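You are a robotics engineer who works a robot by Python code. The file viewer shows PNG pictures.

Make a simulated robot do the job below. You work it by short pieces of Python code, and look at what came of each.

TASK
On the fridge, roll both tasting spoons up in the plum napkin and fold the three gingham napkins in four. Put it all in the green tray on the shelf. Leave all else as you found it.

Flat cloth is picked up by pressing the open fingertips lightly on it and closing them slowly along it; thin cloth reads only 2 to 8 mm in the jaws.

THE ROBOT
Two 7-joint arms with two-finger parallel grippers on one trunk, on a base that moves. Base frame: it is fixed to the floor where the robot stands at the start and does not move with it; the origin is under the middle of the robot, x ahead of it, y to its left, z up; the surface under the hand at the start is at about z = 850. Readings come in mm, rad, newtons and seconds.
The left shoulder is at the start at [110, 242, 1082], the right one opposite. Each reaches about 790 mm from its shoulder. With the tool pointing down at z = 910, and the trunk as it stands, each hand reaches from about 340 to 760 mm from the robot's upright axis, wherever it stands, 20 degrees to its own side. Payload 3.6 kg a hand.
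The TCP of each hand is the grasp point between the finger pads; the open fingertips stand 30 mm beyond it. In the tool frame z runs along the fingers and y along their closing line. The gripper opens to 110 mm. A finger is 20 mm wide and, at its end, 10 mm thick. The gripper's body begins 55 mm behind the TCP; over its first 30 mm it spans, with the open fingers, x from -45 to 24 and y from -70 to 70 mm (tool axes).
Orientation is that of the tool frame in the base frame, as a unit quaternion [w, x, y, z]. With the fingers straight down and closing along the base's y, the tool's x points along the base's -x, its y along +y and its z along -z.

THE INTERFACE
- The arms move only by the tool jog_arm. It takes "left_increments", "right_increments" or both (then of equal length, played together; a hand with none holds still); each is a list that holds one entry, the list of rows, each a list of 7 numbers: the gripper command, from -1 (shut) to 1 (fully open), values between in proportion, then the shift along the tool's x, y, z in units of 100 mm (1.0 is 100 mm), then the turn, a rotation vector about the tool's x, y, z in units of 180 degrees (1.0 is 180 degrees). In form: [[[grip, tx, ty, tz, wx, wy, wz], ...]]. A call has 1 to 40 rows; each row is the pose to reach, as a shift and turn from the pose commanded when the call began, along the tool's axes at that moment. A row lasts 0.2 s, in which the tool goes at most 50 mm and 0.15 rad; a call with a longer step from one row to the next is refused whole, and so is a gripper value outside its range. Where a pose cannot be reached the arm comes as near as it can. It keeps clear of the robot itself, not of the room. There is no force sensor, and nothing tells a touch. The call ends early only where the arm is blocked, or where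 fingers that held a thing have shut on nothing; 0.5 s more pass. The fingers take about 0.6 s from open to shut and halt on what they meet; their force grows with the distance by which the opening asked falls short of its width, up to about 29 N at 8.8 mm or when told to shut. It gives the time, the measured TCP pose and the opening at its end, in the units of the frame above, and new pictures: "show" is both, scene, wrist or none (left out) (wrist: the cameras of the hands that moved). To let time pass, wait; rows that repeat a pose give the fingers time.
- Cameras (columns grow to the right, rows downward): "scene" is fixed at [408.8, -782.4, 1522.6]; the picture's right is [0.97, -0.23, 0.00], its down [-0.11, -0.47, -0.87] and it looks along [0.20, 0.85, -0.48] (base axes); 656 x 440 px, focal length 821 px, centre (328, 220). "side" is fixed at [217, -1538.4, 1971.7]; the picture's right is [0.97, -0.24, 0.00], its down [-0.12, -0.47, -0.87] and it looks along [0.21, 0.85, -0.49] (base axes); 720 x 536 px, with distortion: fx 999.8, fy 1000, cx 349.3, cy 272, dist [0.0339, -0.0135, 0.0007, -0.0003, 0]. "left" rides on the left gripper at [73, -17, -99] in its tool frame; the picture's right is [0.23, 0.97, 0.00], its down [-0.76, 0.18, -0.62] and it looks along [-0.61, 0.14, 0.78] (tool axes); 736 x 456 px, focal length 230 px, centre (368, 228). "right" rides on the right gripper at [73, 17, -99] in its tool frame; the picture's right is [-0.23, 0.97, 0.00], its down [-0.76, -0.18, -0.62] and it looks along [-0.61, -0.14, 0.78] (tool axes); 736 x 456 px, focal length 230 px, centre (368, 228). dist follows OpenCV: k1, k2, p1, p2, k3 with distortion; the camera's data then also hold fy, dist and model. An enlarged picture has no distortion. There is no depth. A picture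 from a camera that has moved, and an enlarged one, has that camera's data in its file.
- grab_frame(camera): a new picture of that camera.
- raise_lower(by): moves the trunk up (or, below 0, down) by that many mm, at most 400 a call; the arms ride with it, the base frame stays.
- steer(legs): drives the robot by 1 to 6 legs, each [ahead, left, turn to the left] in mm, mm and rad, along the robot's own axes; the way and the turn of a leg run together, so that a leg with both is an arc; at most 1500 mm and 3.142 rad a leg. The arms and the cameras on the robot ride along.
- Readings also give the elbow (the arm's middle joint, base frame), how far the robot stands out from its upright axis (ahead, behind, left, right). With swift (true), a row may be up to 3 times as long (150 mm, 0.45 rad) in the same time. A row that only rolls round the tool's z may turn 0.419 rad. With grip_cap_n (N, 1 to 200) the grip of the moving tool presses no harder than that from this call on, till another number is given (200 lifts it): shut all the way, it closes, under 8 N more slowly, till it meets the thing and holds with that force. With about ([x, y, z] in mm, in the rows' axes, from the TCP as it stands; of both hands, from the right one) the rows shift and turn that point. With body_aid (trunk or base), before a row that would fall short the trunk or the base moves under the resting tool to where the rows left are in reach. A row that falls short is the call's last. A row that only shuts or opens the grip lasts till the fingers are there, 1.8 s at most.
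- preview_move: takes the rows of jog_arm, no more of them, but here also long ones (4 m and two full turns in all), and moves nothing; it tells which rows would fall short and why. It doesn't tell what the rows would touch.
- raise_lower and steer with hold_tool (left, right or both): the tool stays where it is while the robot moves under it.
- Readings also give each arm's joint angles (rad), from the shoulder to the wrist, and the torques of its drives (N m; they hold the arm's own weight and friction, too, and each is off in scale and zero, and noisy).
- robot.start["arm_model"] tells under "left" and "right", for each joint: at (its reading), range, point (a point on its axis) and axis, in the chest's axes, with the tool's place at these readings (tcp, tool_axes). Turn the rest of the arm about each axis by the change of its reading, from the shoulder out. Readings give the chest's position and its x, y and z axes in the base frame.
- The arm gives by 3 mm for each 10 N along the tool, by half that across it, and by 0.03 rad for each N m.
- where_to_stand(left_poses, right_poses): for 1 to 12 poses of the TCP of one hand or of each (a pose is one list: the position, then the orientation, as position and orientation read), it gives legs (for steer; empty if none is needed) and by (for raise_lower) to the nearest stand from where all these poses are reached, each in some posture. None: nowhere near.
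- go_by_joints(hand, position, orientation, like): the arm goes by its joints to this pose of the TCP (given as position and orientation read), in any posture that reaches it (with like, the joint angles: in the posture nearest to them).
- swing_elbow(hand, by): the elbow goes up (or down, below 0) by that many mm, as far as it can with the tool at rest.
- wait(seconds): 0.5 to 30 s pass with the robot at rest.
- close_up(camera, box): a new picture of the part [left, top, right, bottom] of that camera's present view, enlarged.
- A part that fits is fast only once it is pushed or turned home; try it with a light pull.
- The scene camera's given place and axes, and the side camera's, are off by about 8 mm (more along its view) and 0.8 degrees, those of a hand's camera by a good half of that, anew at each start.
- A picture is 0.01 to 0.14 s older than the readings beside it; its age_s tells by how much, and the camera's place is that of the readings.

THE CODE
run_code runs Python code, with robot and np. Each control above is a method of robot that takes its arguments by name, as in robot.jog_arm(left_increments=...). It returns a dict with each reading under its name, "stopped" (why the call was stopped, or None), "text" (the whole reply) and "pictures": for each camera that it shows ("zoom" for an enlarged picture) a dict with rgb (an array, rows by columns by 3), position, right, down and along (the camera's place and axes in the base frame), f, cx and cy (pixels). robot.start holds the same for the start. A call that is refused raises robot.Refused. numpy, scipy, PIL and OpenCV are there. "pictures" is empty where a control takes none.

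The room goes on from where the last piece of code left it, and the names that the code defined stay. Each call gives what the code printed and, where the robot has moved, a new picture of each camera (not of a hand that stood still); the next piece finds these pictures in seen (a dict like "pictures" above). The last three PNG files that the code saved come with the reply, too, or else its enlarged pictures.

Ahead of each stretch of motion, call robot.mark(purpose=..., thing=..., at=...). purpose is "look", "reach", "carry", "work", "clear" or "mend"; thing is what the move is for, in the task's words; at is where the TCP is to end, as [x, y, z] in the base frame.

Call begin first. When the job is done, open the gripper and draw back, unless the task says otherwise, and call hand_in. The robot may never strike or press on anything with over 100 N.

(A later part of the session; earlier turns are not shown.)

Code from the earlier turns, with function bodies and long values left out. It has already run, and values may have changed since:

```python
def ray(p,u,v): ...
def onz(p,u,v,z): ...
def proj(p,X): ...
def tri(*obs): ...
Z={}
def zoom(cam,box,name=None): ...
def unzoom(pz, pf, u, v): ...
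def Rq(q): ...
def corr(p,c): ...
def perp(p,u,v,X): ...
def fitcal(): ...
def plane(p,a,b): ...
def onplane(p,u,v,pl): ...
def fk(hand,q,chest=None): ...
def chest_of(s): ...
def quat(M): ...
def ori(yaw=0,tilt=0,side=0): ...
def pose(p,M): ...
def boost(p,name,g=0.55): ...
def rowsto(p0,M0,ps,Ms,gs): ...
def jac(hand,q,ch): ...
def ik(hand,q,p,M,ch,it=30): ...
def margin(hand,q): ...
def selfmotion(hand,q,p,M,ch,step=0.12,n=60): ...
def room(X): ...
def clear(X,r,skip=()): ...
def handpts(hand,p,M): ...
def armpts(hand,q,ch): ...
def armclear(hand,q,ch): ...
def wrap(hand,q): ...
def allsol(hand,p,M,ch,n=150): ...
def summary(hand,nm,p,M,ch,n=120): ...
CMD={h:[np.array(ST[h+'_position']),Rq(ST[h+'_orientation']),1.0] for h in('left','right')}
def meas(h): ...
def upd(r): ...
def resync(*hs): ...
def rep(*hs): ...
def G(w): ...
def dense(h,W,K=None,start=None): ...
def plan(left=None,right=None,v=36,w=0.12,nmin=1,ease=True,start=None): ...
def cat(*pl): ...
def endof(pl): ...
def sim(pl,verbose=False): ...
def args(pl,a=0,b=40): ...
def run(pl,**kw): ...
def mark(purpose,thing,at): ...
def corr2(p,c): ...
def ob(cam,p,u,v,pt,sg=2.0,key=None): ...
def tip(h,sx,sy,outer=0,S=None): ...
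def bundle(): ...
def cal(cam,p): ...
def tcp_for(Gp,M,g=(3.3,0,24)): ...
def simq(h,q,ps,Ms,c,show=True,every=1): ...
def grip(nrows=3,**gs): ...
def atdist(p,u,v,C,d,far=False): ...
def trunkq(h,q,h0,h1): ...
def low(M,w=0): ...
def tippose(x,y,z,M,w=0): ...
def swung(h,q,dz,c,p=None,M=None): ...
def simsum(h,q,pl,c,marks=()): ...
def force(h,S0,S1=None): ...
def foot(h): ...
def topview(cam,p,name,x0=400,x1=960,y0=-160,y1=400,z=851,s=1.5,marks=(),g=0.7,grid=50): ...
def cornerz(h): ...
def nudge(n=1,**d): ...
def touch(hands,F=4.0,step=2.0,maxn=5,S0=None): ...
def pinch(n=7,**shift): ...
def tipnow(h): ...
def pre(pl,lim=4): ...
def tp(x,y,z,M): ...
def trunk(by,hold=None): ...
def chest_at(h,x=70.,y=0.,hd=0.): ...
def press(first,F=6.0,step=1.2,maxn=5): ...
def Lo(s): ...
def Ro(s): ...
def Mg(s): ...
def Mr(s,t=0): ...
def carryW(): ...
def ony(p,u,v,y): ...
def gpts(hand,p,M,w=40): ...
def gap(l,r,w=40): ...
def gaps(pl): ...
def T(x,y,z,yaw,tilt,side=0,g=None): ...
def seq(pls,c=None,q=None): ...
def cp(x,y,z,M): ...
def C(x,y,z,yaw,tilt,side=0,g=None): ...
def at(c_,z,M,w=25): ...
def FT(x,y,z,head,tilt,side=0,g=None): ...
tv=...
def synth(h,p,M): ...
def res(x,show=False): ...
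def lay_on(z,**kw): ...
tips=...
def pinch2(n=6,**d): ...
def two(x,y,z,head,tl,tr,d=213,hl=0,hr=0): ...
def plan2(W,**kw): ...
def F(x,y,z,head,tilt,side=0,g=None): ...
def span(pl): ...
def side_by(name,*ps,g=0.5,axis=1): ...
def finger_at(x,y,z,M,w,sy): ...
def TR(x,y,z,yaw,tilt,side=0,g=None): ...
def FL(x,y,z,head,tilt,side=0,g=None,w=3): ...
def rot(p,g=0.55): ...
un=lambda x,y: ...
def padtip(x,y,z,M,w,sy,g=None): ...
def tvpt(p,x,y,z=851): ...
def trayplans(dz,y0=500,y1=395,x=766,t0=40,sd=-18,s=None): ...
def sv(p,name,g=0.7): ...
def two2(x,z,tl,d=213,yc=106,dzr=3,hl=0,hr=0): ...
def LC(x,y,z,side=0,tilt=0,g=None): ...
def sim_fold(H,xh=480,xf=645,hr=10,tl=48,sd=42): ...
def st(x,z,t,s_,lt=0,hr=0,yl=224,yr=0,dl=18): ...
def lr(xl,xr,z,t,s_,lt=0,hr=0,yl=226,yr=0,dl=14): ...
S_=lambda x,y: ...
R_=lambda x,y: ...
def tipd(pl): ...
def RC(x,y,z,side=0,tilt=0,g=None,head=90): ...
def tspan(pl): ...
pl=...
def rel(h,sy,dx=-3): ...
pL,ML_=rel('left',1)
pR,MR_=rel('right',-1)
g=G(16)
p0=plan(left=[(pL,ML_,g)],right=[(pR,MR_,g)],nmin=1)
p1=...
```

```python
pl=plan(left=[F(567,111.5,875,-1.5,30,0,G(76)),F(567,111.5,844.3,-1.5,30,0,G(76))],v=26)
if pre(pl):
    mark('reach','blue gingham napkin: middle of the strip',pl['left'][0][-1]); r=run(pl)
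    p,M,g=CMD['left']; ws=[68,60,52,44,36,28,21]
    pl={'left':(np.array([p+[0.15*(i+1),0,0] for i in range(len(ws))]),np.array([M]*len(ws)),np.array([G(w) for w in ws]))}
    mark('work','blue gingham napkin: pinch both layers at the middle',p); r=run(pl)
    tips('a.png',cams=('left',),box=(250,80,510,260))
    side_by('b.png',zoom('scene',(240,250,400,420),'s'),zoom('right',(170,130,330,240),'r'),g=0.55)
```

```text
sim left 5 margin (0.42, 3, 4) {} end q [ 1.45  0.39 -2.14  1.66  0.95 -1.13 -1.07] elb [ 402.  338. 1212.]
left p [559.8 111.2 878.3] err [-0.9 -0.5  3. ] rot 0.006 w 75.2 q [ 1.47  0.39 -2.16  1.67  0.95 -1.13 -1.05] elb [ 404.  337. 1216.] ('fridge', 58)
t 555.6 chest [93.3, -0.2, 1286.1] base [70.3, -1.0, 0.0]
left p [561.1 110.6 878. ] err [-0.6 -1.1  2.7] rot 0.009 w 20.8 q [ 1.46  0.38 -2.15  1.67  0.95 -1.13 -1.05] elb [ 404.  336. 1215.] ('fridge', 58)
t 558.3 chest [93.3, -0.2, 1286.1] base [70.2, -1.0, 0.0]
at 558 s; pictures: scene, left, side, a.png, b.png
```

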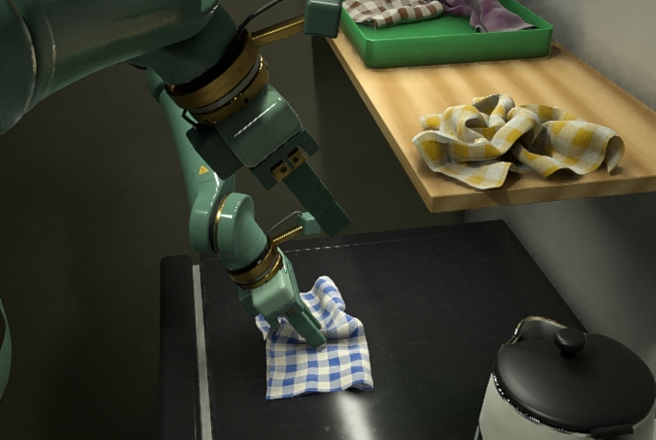

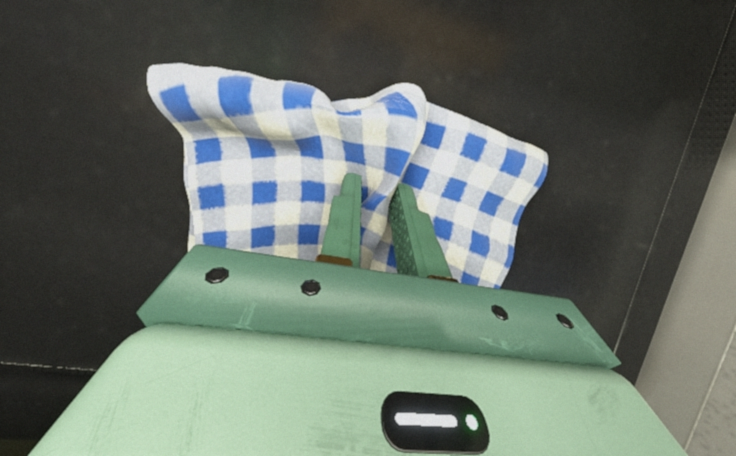

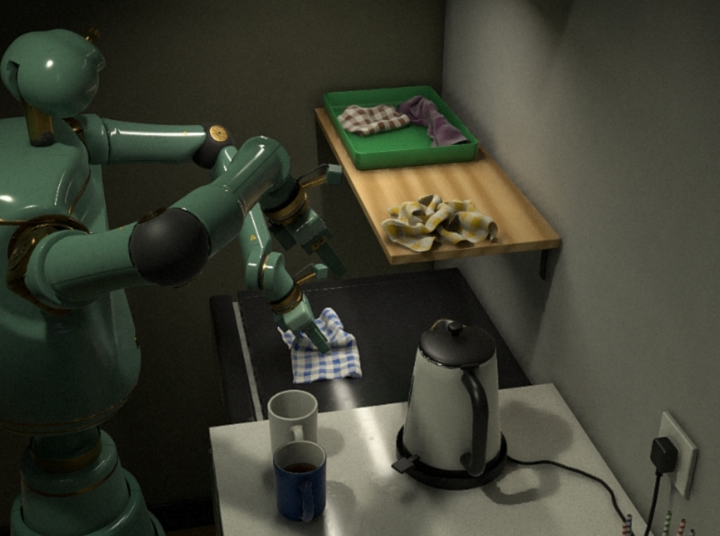

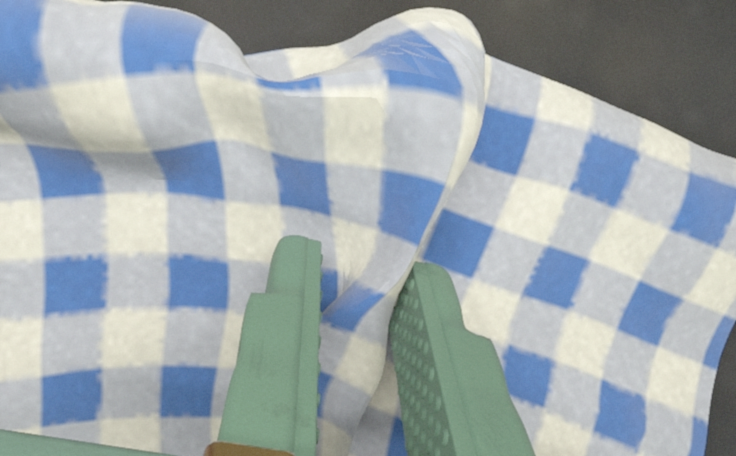

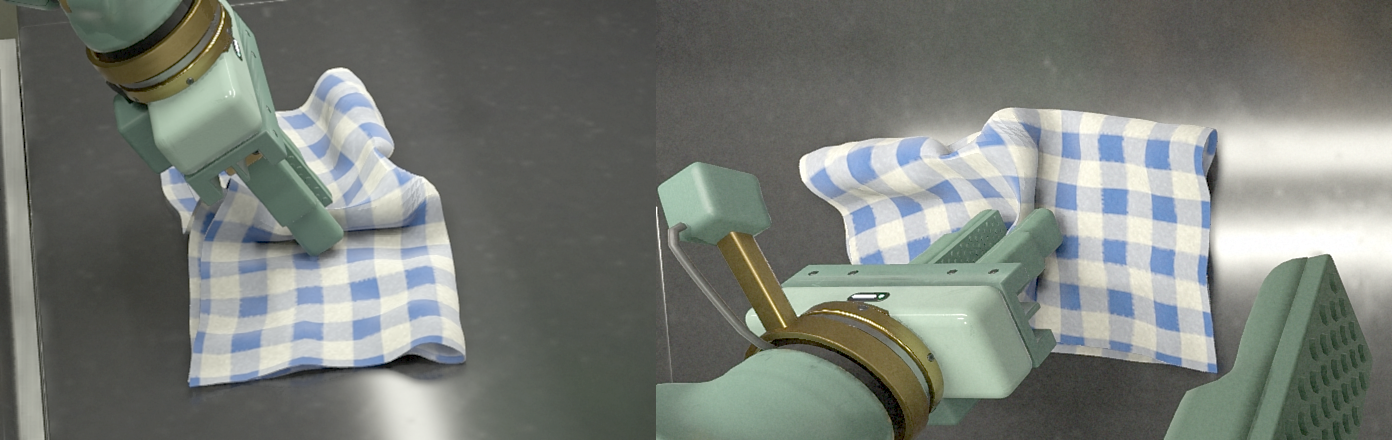

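```python
p,M,g=CMD['left']; ws=[14,7,0,0]
pl={'left':(np.array([p+[0.15*(i+1),0,0.3*(i+1)] for i in range(len(ws))]),np.array([M]*len(ws)),np.array([G(w) for w in ws]))}
r=run(pl)
tips('a.png',cams=('left',),box=(250,80,510,260))
side_by('b.png',zoom('scene',(240,250,400,420),'s'),zoom('right',(170,130,330,240),'r'),g=0.55)
```

```text
left p [561.3 110.6 878.1] err [-1.  -1.1  1.6] rot 0.007 w 2.6 q [ 1.46  0.39 -2.15  1.67  0.94 -1.12 -1.06] elb [ 403.  338. 1216.] ('fridge', 58)
t 560.0 chest [93.5, -0.3, 1286.1] base [70.3, -1.0, 0.0]
at 560 s; pictures: scene, left, side, a.png, b.png
```

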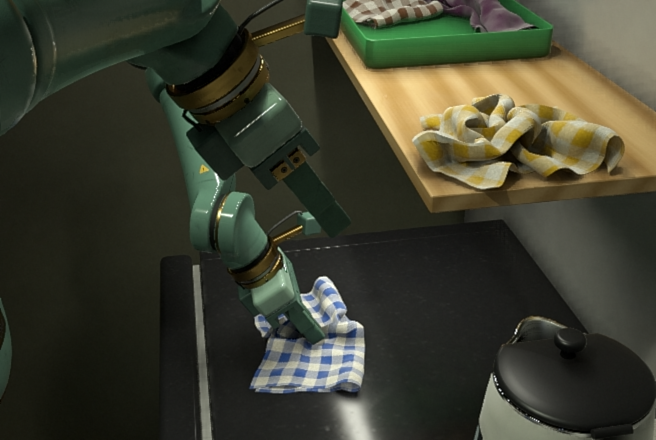

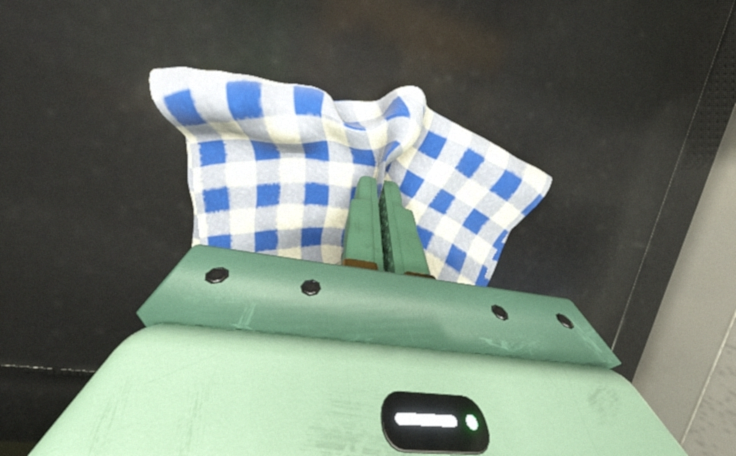

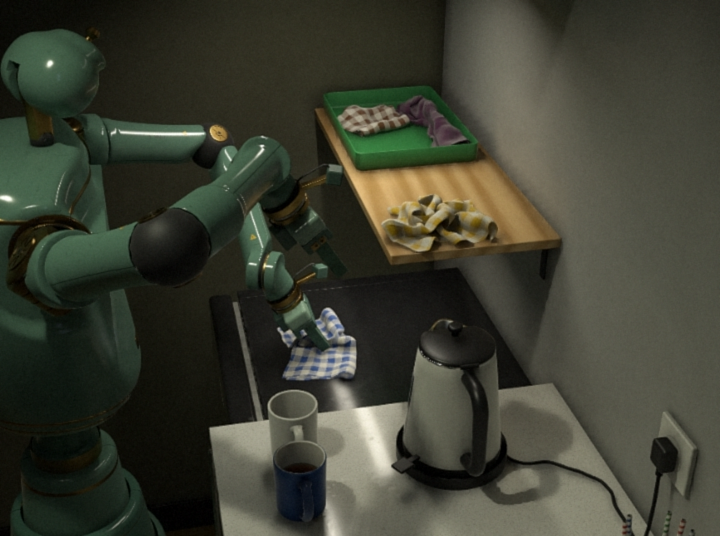

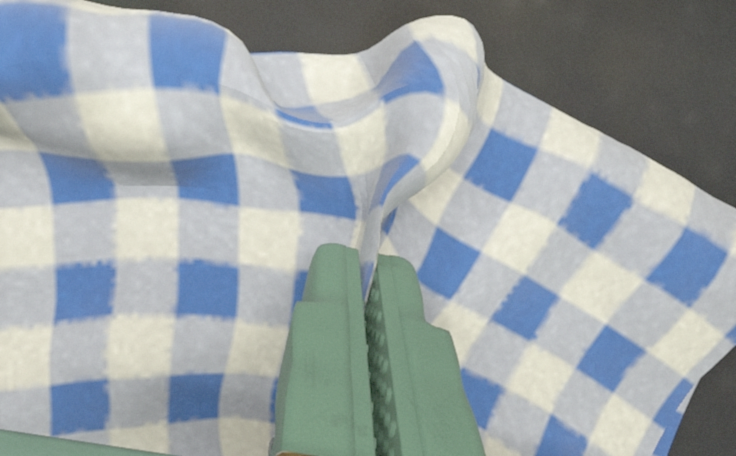

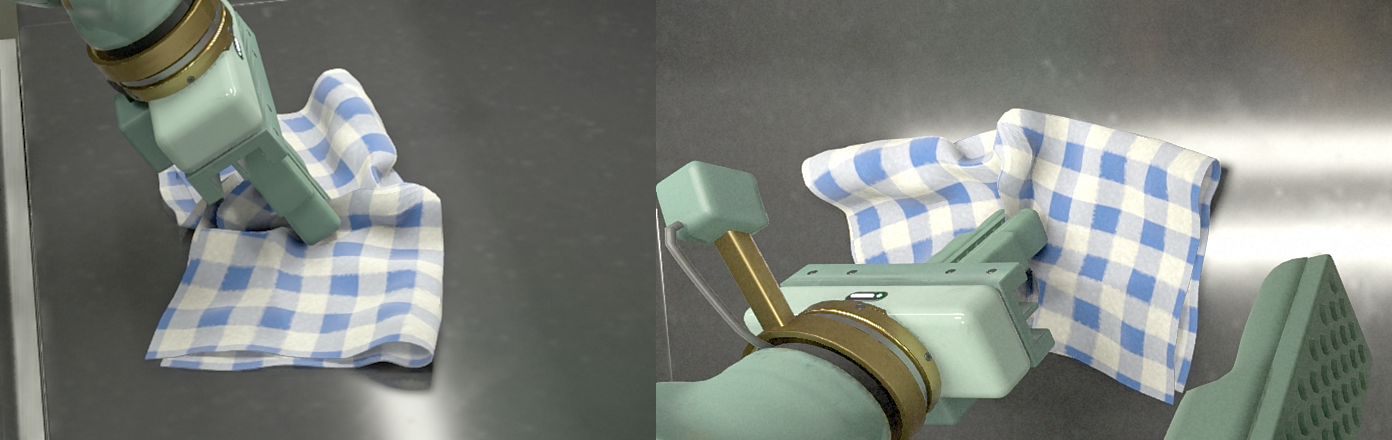

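```python
pl=plan(left=[F(567,111.5,875,-1.5,30),F(567,111.5,925,-1.5,30),F(567,111.5,985,-1.5,30)],v=24)
if pre(pl):
    mark('work','blue gingham napkin: lift the middle to fold it in four',pl['left'][0][-1]); r=run(pl)
    side_by('a.png',zoom('scene',(230,220,400,400),'s'),zoom('side',(255,255,385,400),'d'),g=0.55)
    side_by('b.png',zoom('left',(250,60,510,260),'l'),zoom('right',(150,110,330,250),'r'),g=0.55)
```

```text
sim left 8 margin (0.41, 3, 0) {} end q [ 1.79  0.48 -2.09  1.93  1.3  -1.28 -1.11] elb [ 400.  364. 1311.]
left p [ 559.7  111.  1017. ] err [-1.  -0.7  1. ] rot 0.006 w 2.6 q [ 1.78  0.49 -2.07  1.94  1.29 -1.29 -1.1 ] elb [ 400.  367. 1309.] ('shelf', 47)
t 562.0 chest [94.0, -0.1, 1286.1] base [70.2, -1.0, 0.0]
at 563 s; pictures: scene, left, side, a.png, b.png
```

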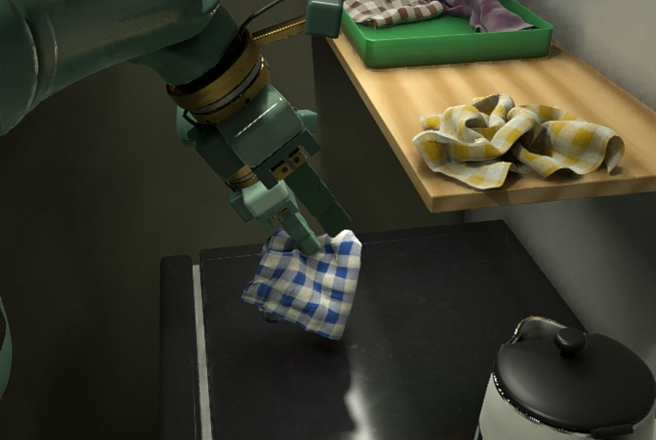

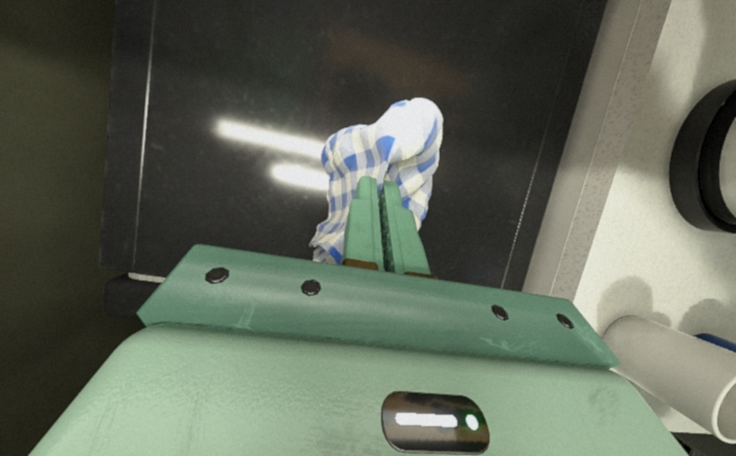

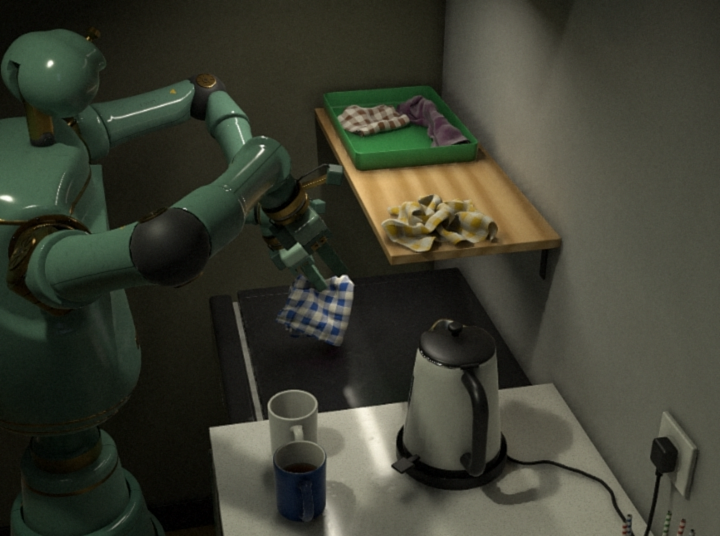

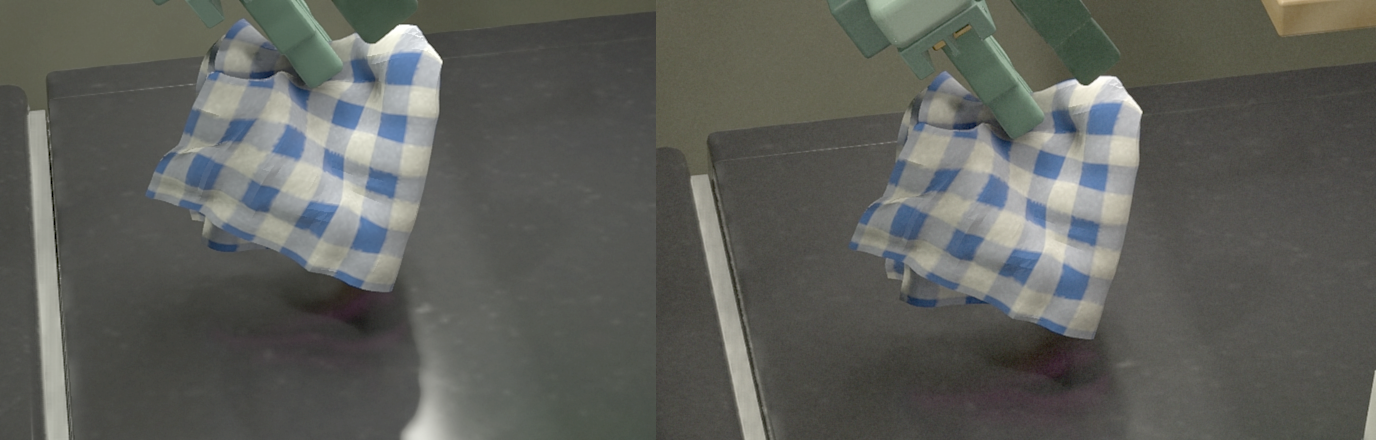

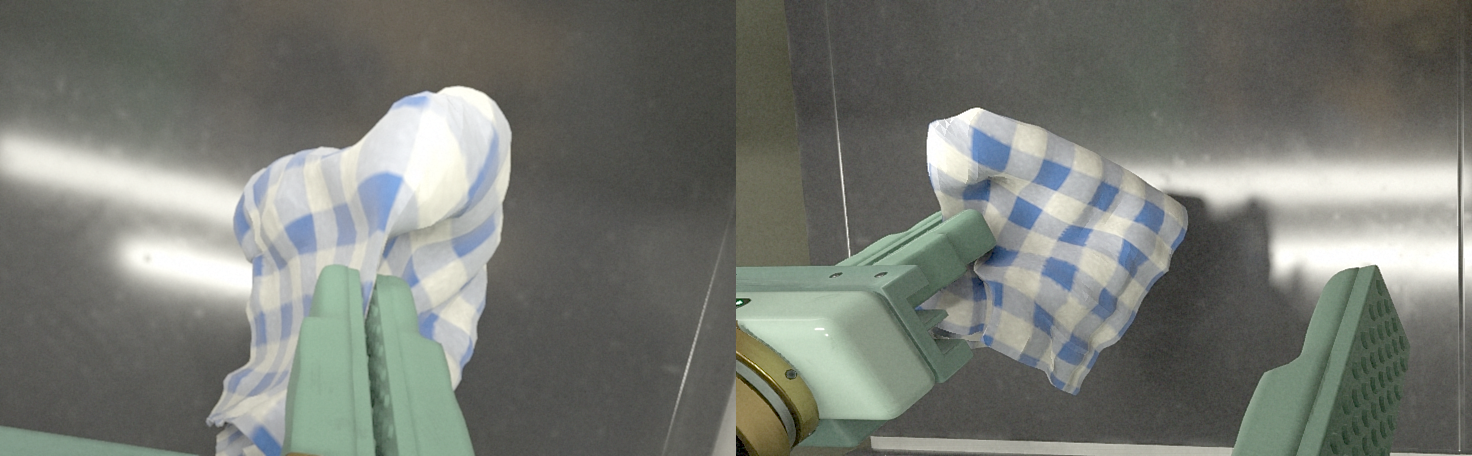

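```python
s=cal('scene',Z['s']); d=cal('side',Z['d']); rr=cal('right',Z['r']); ll=cal('left',Z['l'])
print('near free',tri((s,148,195),(d,193,246),(rr,1078-736,393)))
print('near fold',tri((s,392,291),(d,438,338),(rr,1187-736,210)))
print('centre',tri((s,425,35),(d,470,90),(rr,965-736,112),(ll,470,92)))
print('far a',tri((s,212,250),(d,246,302)), 'far b',tri((s,192,218),(d,231,277)))
print(tri((s,212,250),(d,246,302),(ll,212,420)),tri((s,192,218),(d,231,277),(ll,212,420)))
side_by('a.png',zoom('scene',(236,270,316,340),'s2'),zoom('side',(270,295,335,350),'d2'),g=0.55)
side_by('b.png',zoom('left',(290,190,400,280),'l2'),zoom('right',(190,170,270,240),'r2'),g=0.55)
```

```text
near free (array([476.962,  92.061, 940.087]), [1.8, 0.8, 2.2])
near fold (array([591.102,  36.244, 899.528]), [2.7, 3.2, 5.8])
centre (array([ 625.969,   93.851, 1008.845]), [3.6, 1.5, 6.6, 2.4])
far a (array([514.345, 142.977, 865.098]), [2.0, 2.0]) far b (array([508.236, 162.798, 872.008]), [0.6, 0.6])
(array([512.146, 153.81 , 859.434]), [5.6, 2.7, 7.8]) (array([507.684, 155.283, 876.819]), [1.0, 0.6, 1.0])
at 563 s; pictures: a.png, b.png
```

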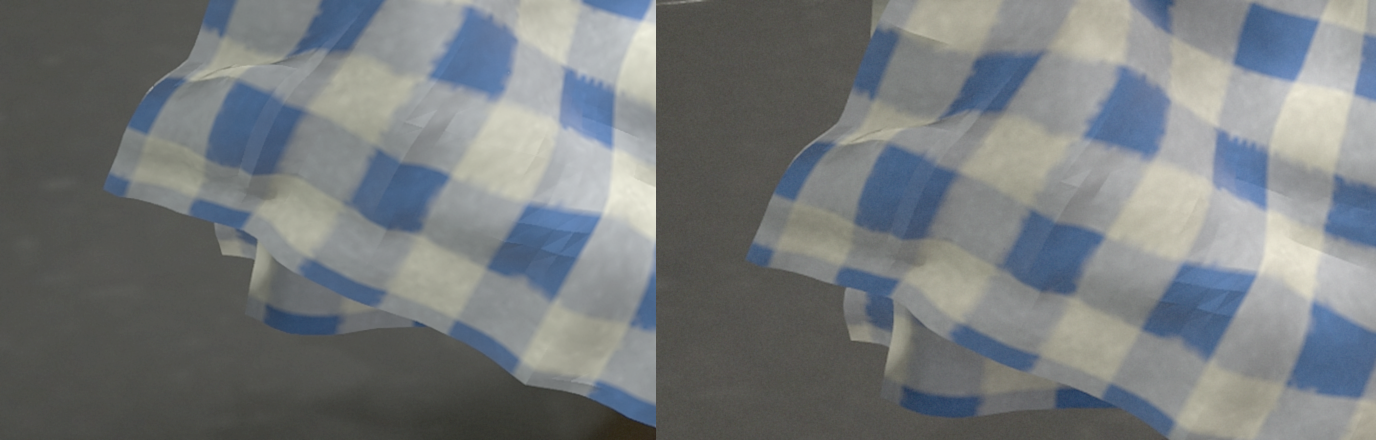

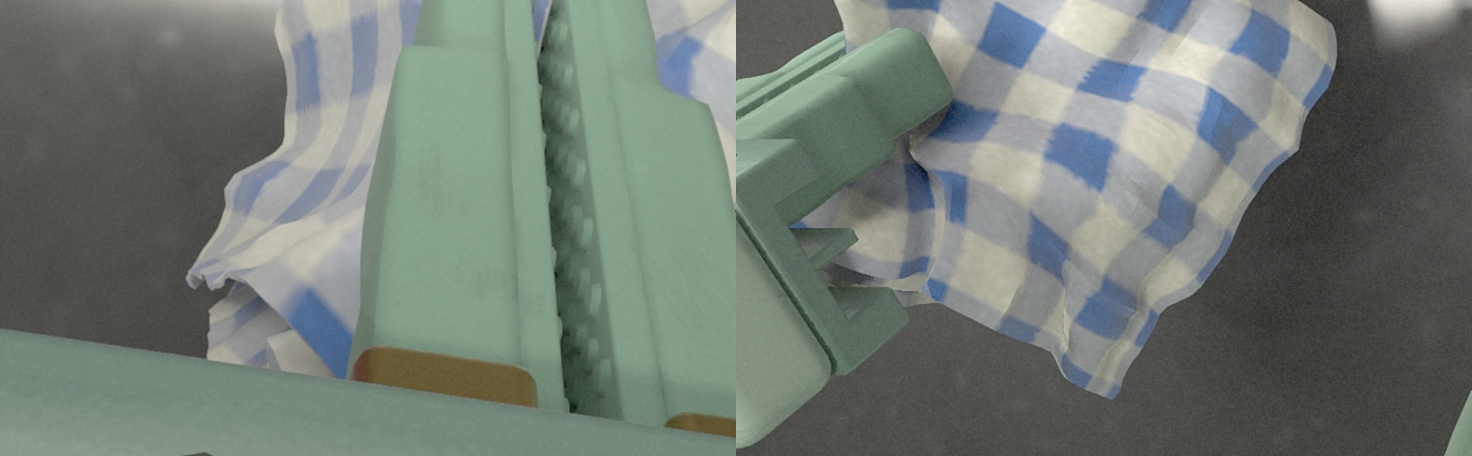

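```python
pl=plan(left=[F(570,90,980,-1.5,30,16),F(572,112,955,-1.5,30,24),F(572,152,915,-1.5,30,27),F(572,182,878,-1.5,30,27),FL(572,194,850,-1.5,30,27)],v=26)
if pre(pl):
    mark('work','blue gingham napkin: lay it folded in four on the fridge',pl['left'][0][-1]); r=run(pl)
    side_by('a.png',zoom('scene',(220,250,390,400),'s'),zoom('side',(255,275,385,390),'d'),g=0.55)
    tv(440,680,20,270,s=2.4,z=855,name='b.png')
```

```text
sim left 11 margin (0.42, 3, 10) {'shelf': (42, 2), 'fridge': (32, 10)} end q [ 1.43  0.82 -2.14  1.63  0.99 -0.23 -1.94] elb [ 336.  453. 1221.]
left p [566.9 207.2 883. ] err [-0.8 -0.5  0.3] rot 0.004 w 2.6 q [ 1.44  0.82 -2.14  1.64  0.98 -0.23 -1.92] elb [ 336.  453. 1222.] ('fridge', 34)
t 565.3 chest [94.0, -0.1, 1286.1] base [70.3, -1.0, 0.0]
at 566 s; pictures: scene, left, side, a.png, b.png
```

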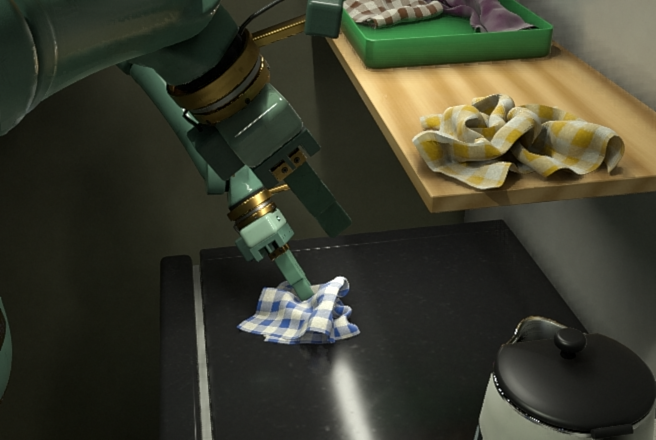

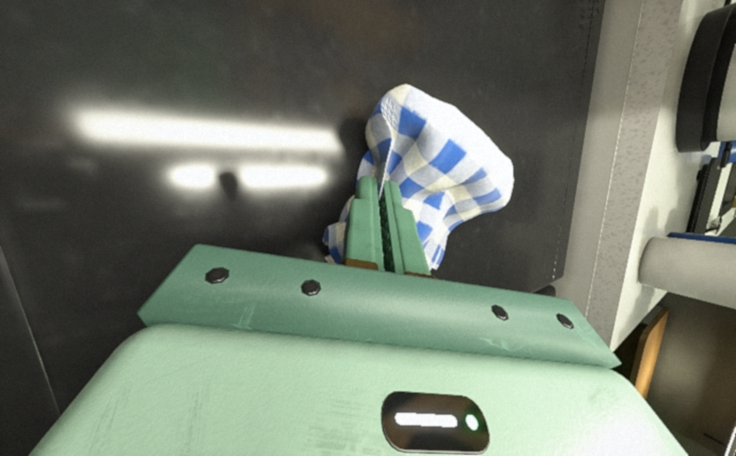

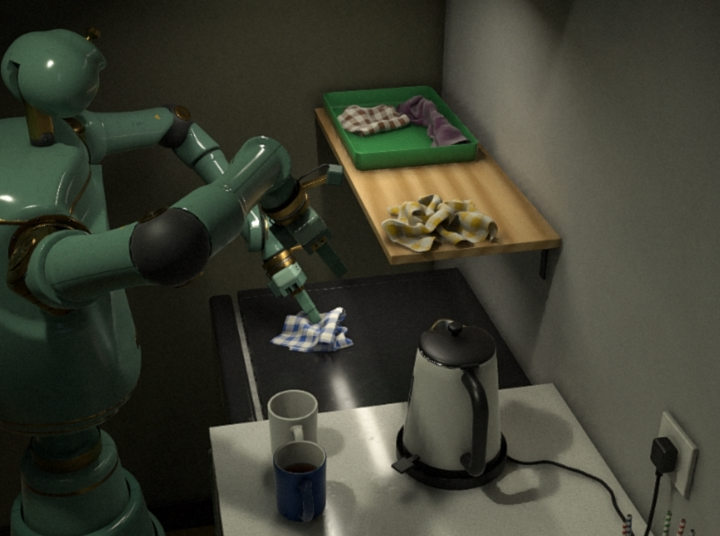

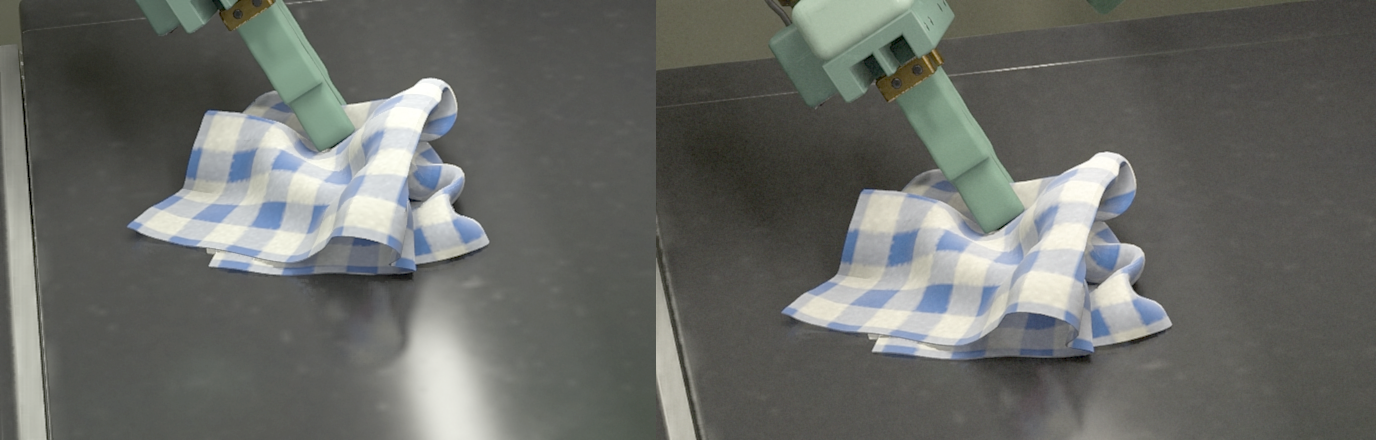

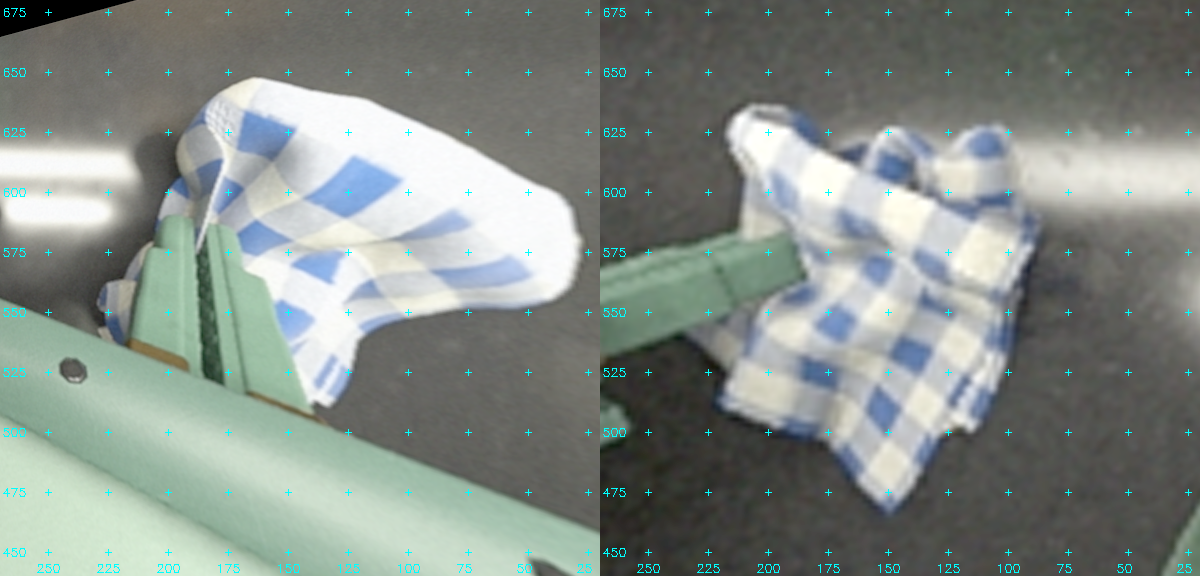

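```python
s=cal('scene',Z['s']); d=cal('side',Z['d']); rr=cal('right',zoom('right',(150,150,270,250),'r'))
sv(Z['r'],'a.png',0.6)
for n,a,b in[('top',(127,228),(125,313)),('2nd',(208,267),(217,351)),('3rd',(205,250),(213,335)),('fold near',(414,272),(437,354)),('fold far',(488,242),(515,324)),('pleat',(206,112),(205,191))]:
    X,e=tri((s,*a),(d,*b)); print(n,X.round(),e,onz(s,*a,852).round(),proj(rr,onz(s,*a,852)).round())
for hd,tl,sd in[(0,10,-30),(0,20,-30),(0,25,-35),(20,25,-20),(45,25,0),(60,30,10),(30,30,-15)]:
    W=FL(478,147,850,hd,tl,sd); pl={'left':(np.array([CMD['left'][0]]),np.array([CMD['left'][1]]),np.array([-1.])),'right':(np.array([W[0]]),np.array([W[1]]),np.array([-1.]))}
    print(hd,tl,sd,gaps(pl))
```

```text
top [474. 155. 853.] [0.4, 0.4] [474. 156. 852.] [475. 348.]
2nd [507. 115. 853.] [0.6, 0.6] [507. 118. 852.] [538. 284.]
3rd [507. 128. 853.] [0.8, 0.8] [507. 131. 852.] [515. 284.]
fold near [598.  95. 849.] [0.6, 0.6] [597.  92. 852.] [570. 102.]
fold far [637. 112. 847.] [0.4, 0.4] [635. 106. 852.] [537.  25.]
pleat [521. 208. 875.] [0.5, 0.5] [524. 244. 852.] [310. 255.]
0 10 -30 22.2
0 20 -30 26.5
0 25 -35 36.9
20 25 -20 24.7
45 25 0 20.5
60 30 10 26.3
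30 30 -15 35.7
at 566 s; pictures: a.png
```

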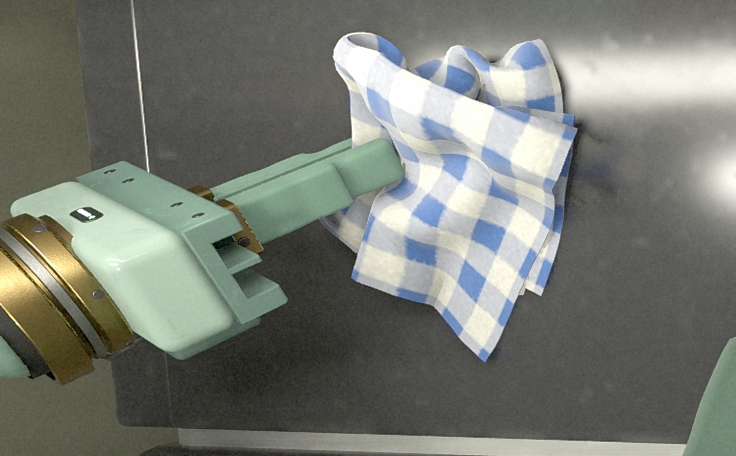

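```python
p,M,g=CMD['left']; ty=M[:,1]*np.sign(M[2,1]); print(ty)
Lo=(p+ty*6.5+[0,0,1],M,G(16))
pr=plan(right=[FT(505,-130,1110,20,30,0,G(25)),F(485,20,975,42,32,0,G(8)),F(478,128,892,55,33,0,-1)],v=44)
n=len(pr['right'][0])
t=np.clip(np.arange(1,n+1)/3,0,1)
pl={'left':(p+t[:,None]*(Lo[0]-p),np.array([M]*n),np.array([G(16)]*n)),'right':pr['right']}
p2=plan(left=[Lo,Lo,Lo],right=[F(484,151,870,55,33),F(484,151,849,55,33),F(496,114,849,55,33)],start=endof(pl))
print(gaps(pl),gaps(p2),pre(pl)); seq([pl,p2])
```

```text
[-0.25  -0.885  0.393]
sim left 13 margin (0.43, 3, 0) {'fridge': (34, 0)} end q [ 1.43  0.82 -2.12  1.65  0.97 -0.25 -1.9 ] elb [ 335.  453. 1220.]
sim right 13 margin (0.21, 4, 2) {} end q [ 1.54 -0.03 -2.14  1.61 -2.56  0.79  0.99] elb [ 421. -207. 1238.]
35.7 26.0 True
part 0 gap 35.7
   left 13 bad 0 margin (np.float64(0.43), 3, 0) {'fridge': (34, 0)} end q [ 1.43  0.82 -2.12  1.65  0.97 -0.25 -1.9 ] elb [ 335.  453. 1220.]
   right 13 bad 0 margin (np.float64(0.21), 4, 2) {} end q [ 1.54 -0.03 -2.14  1.61 -2.56  0.79  0.99] elb [ 421. -207. 1238.]
part 1 gap 26.0
   left 5 bad 0 margin (np.float64(0.45), 3, 4) {'fridge': (36, 4)} end q [ 1.43  0.82 -2.12  1.65  0.97 -0.25 -1.9 ] elb [ 335.  453. 1220.]
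   right 5 bad 0 margin (np.float64(0.28), 2, 1) {} end q [ 1.45 -0.02 -2.18  1.48 -2.57  0.68  0.97] elb [ 416. -212. 1208.]
at 566 s; pictures: scene, side
```

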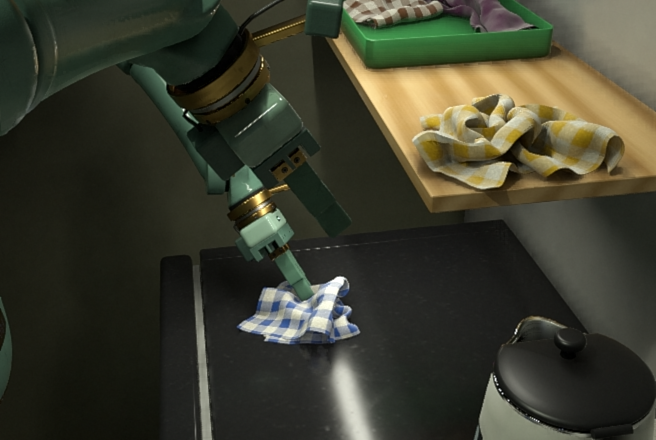

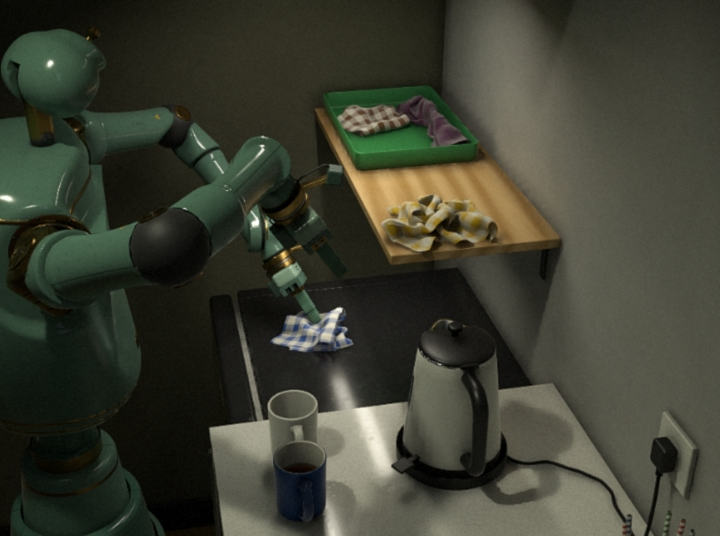

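```python
mark('clear','blue gingham napkin: loosen the jaws so the fold settles',Lo[0]); r=run(plan(left=[Lo]))
side_by('a.png',zoom('scene',(220,250,390,400),'s'),zoom('right',(150,150,270,250),'r'),g=0.55)
```

```text
left p [565.5 201.5 887.2] err [-0.5 -0.5  1. ] rot 0.004 w 15.8 q [ 1.43  0.82 -2.12  1.66  0.97 -0.27 -1.9 ] elb [ 335.  454. 1221.] ('fridge', 38)
t 566.3 chest [94.1, 0.0, 1286.1] base [70.3, -1.0, 0.0]
at 566 s; pictures: scene, left, side, a.png
```

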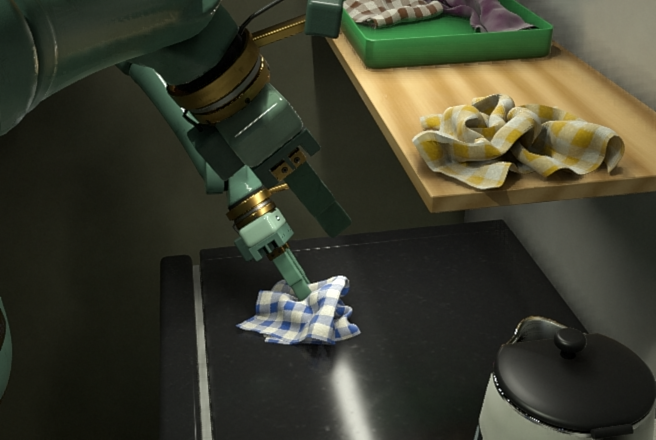

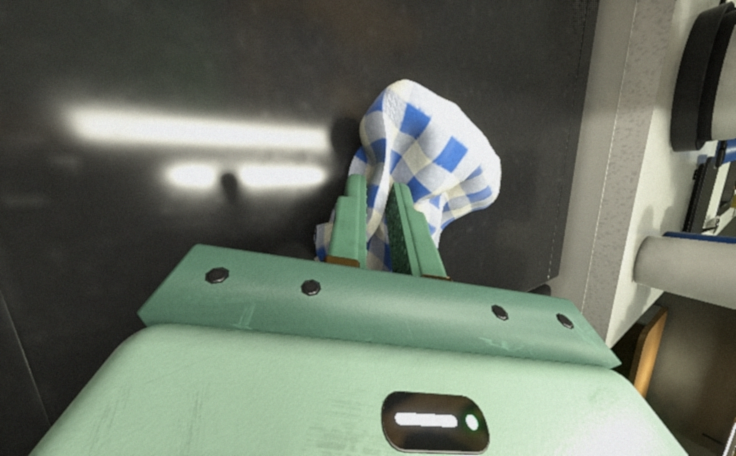

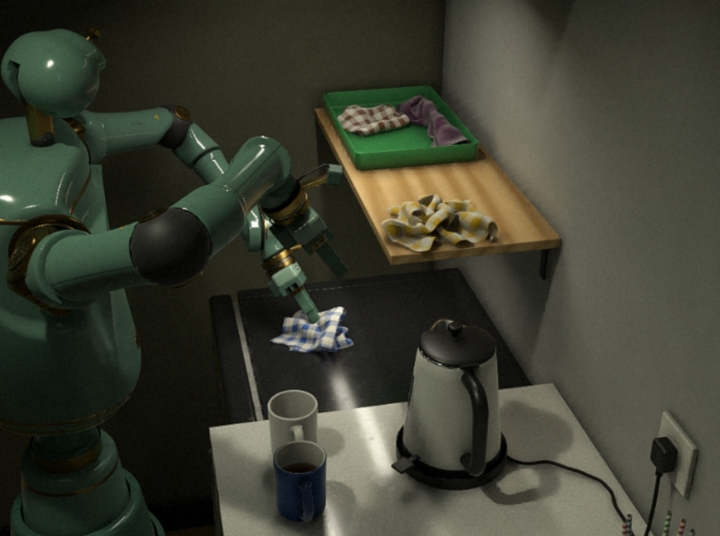

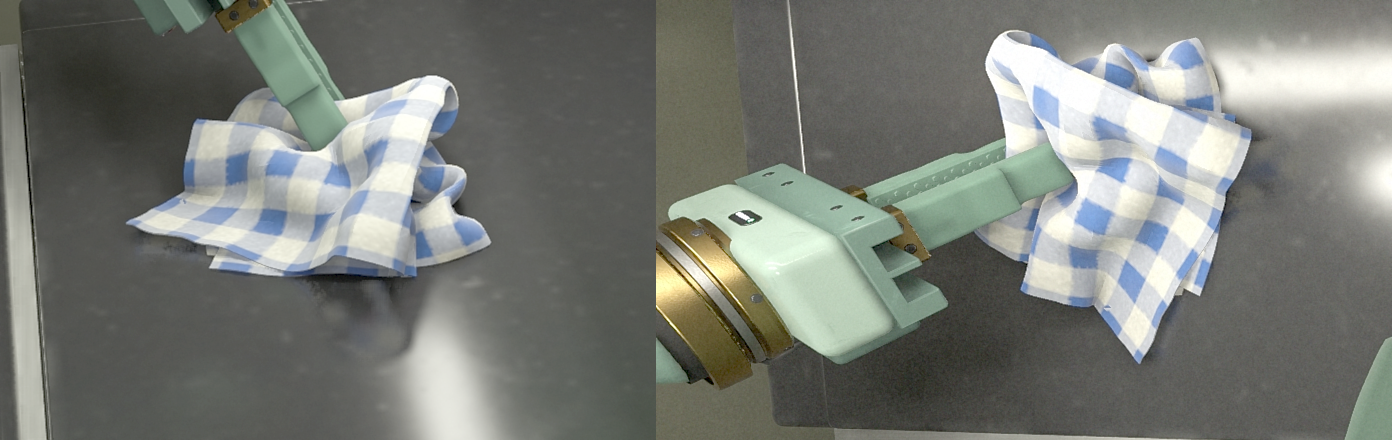

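```python
pr=plan(right=[FT(505,-130,1110,20,30,0,G(25)),F(485,20,975,42,32,0,G(8)),F(478,132,888,55,33,0,-1)],v=44)
if pre(pr):
    mark('mend','blue gingham napkin: stray top corner',pr['right'][0][-1]); r=run(pr)
    side_by('a.png',zoom('scene',(200,250,390,400),'s'),zoom('right',(260,60,560,250),'r'),g=0.55)
    tv(440,660,60,260,s=3,z=854,name='b.png',cams=('right',))
```

```text
sim right 13 margin (0.21, 4, 2) {} end q [ 1.53 -0.05 -2.14  1.59 -2.56  0.78  0.99] elb [ 420. -203. 1235.]
right p [472.9 125.8 919.1] err [-0.5  0.3  0.5] rot 0.003 w 0.0 q [ 1.52 -0.04 -2.13  1.59 -2.56  0.79  0.98] elb [ 420. -204. 1233.] ('fridge', 95)
t 569.5 chest [93.6, 0.0, 1287.2] base [70.2, -1.0, 0.0]
at 569 s; pictures: scene, right, side, a.png, b.png
```

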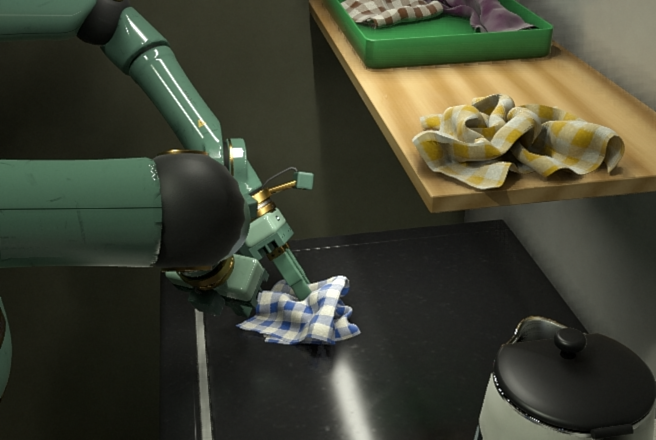

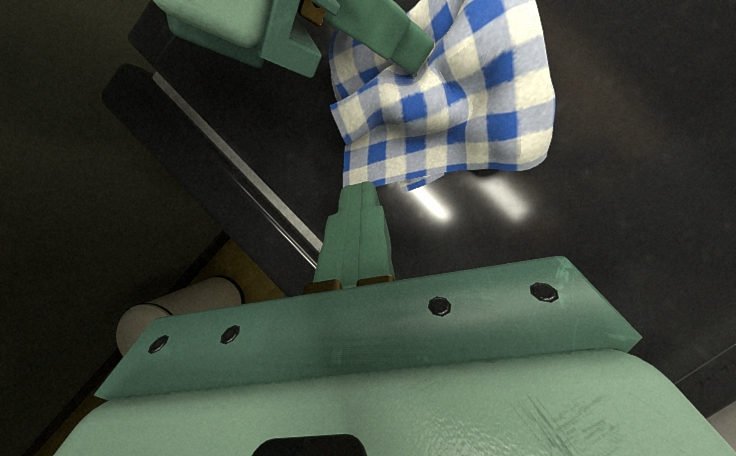

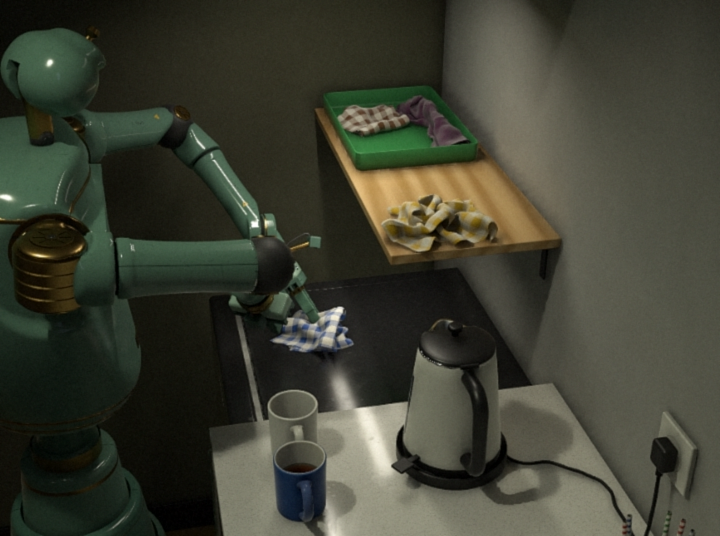

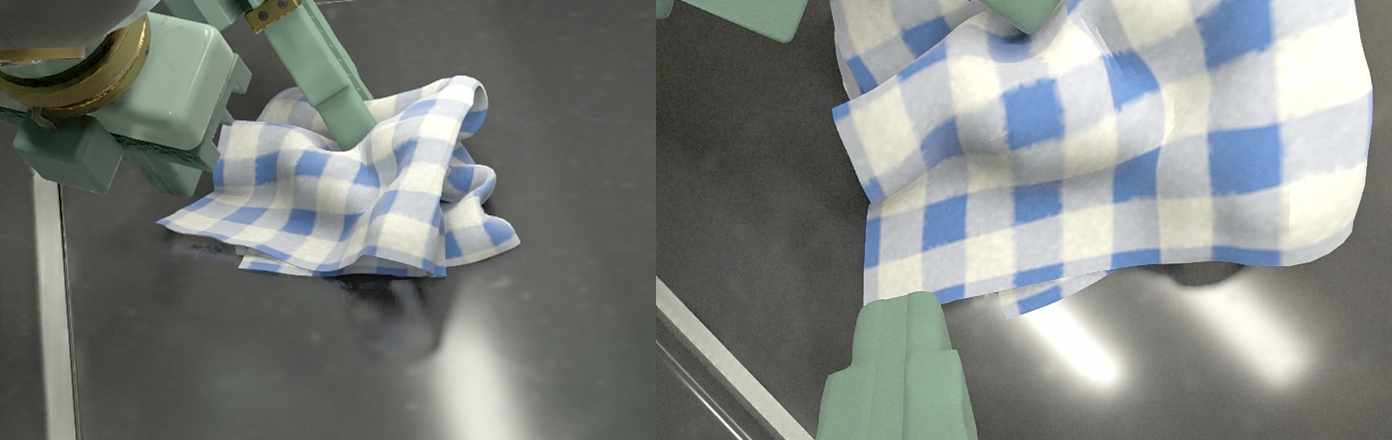

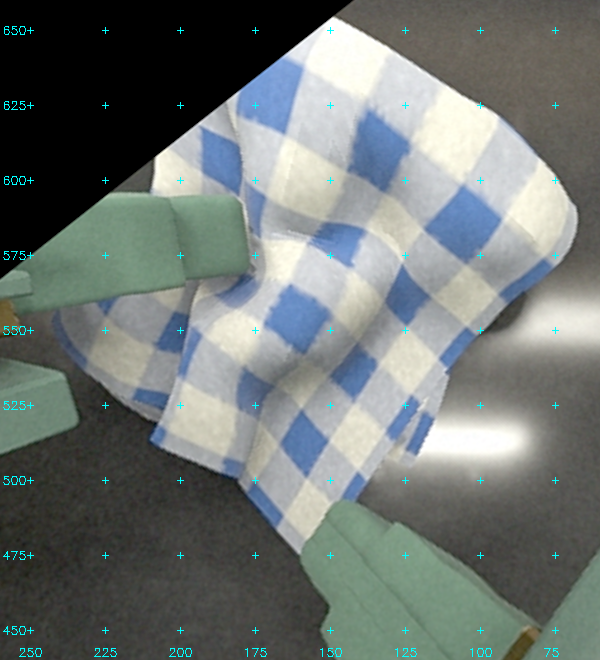

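```python
p1=plan(right=[F(484,155,868,55,33),F(485,157,848.8,55,33)],v=18,ease=False,nmin=3)
p2=plan(right=[F(485,157,848.8,55,33),F(491,139,848.8,55,33),F(498,125,849.2,55,33)],v=9,start=endof(p1))
pl=cat(p1,p2)
if pre(pl):
    mark('mend','blue gingham napkin: draw the top corner onto the others',pl['right'][0][-1]); r=run(pl)
    side_by('a.png',zoom('scene',(200,250,390,400),'s'),zoom('right',(260,20,600,240),'r'),g=0.55)
    tv(440,660,60,260,s=3,z=854,name='b.png',cams=('right',))
```

```text
sim right 9 margin (0.26, 2, 2) {} end q [ 1.43 -0.05 -2.17  1.44 -2.54  0.68  0.93] elb [ 413. -202. 1206.]
right p [492.  119.8 881. ] err [-1.4  1.3  1.2] rot 0.006 w 0.0 q [ 1.43 -0.05 -2.16  1.44 -2.55  0.68  0.94] elb [ 413. -203. 1206.] ('fridge', 58)
t 571.7 chest [93.1, 0.1, 1287.6] base [70.2, -1.0, 0.0]
at 572 s; pictures: scene, right, side, a.png, b.png
```

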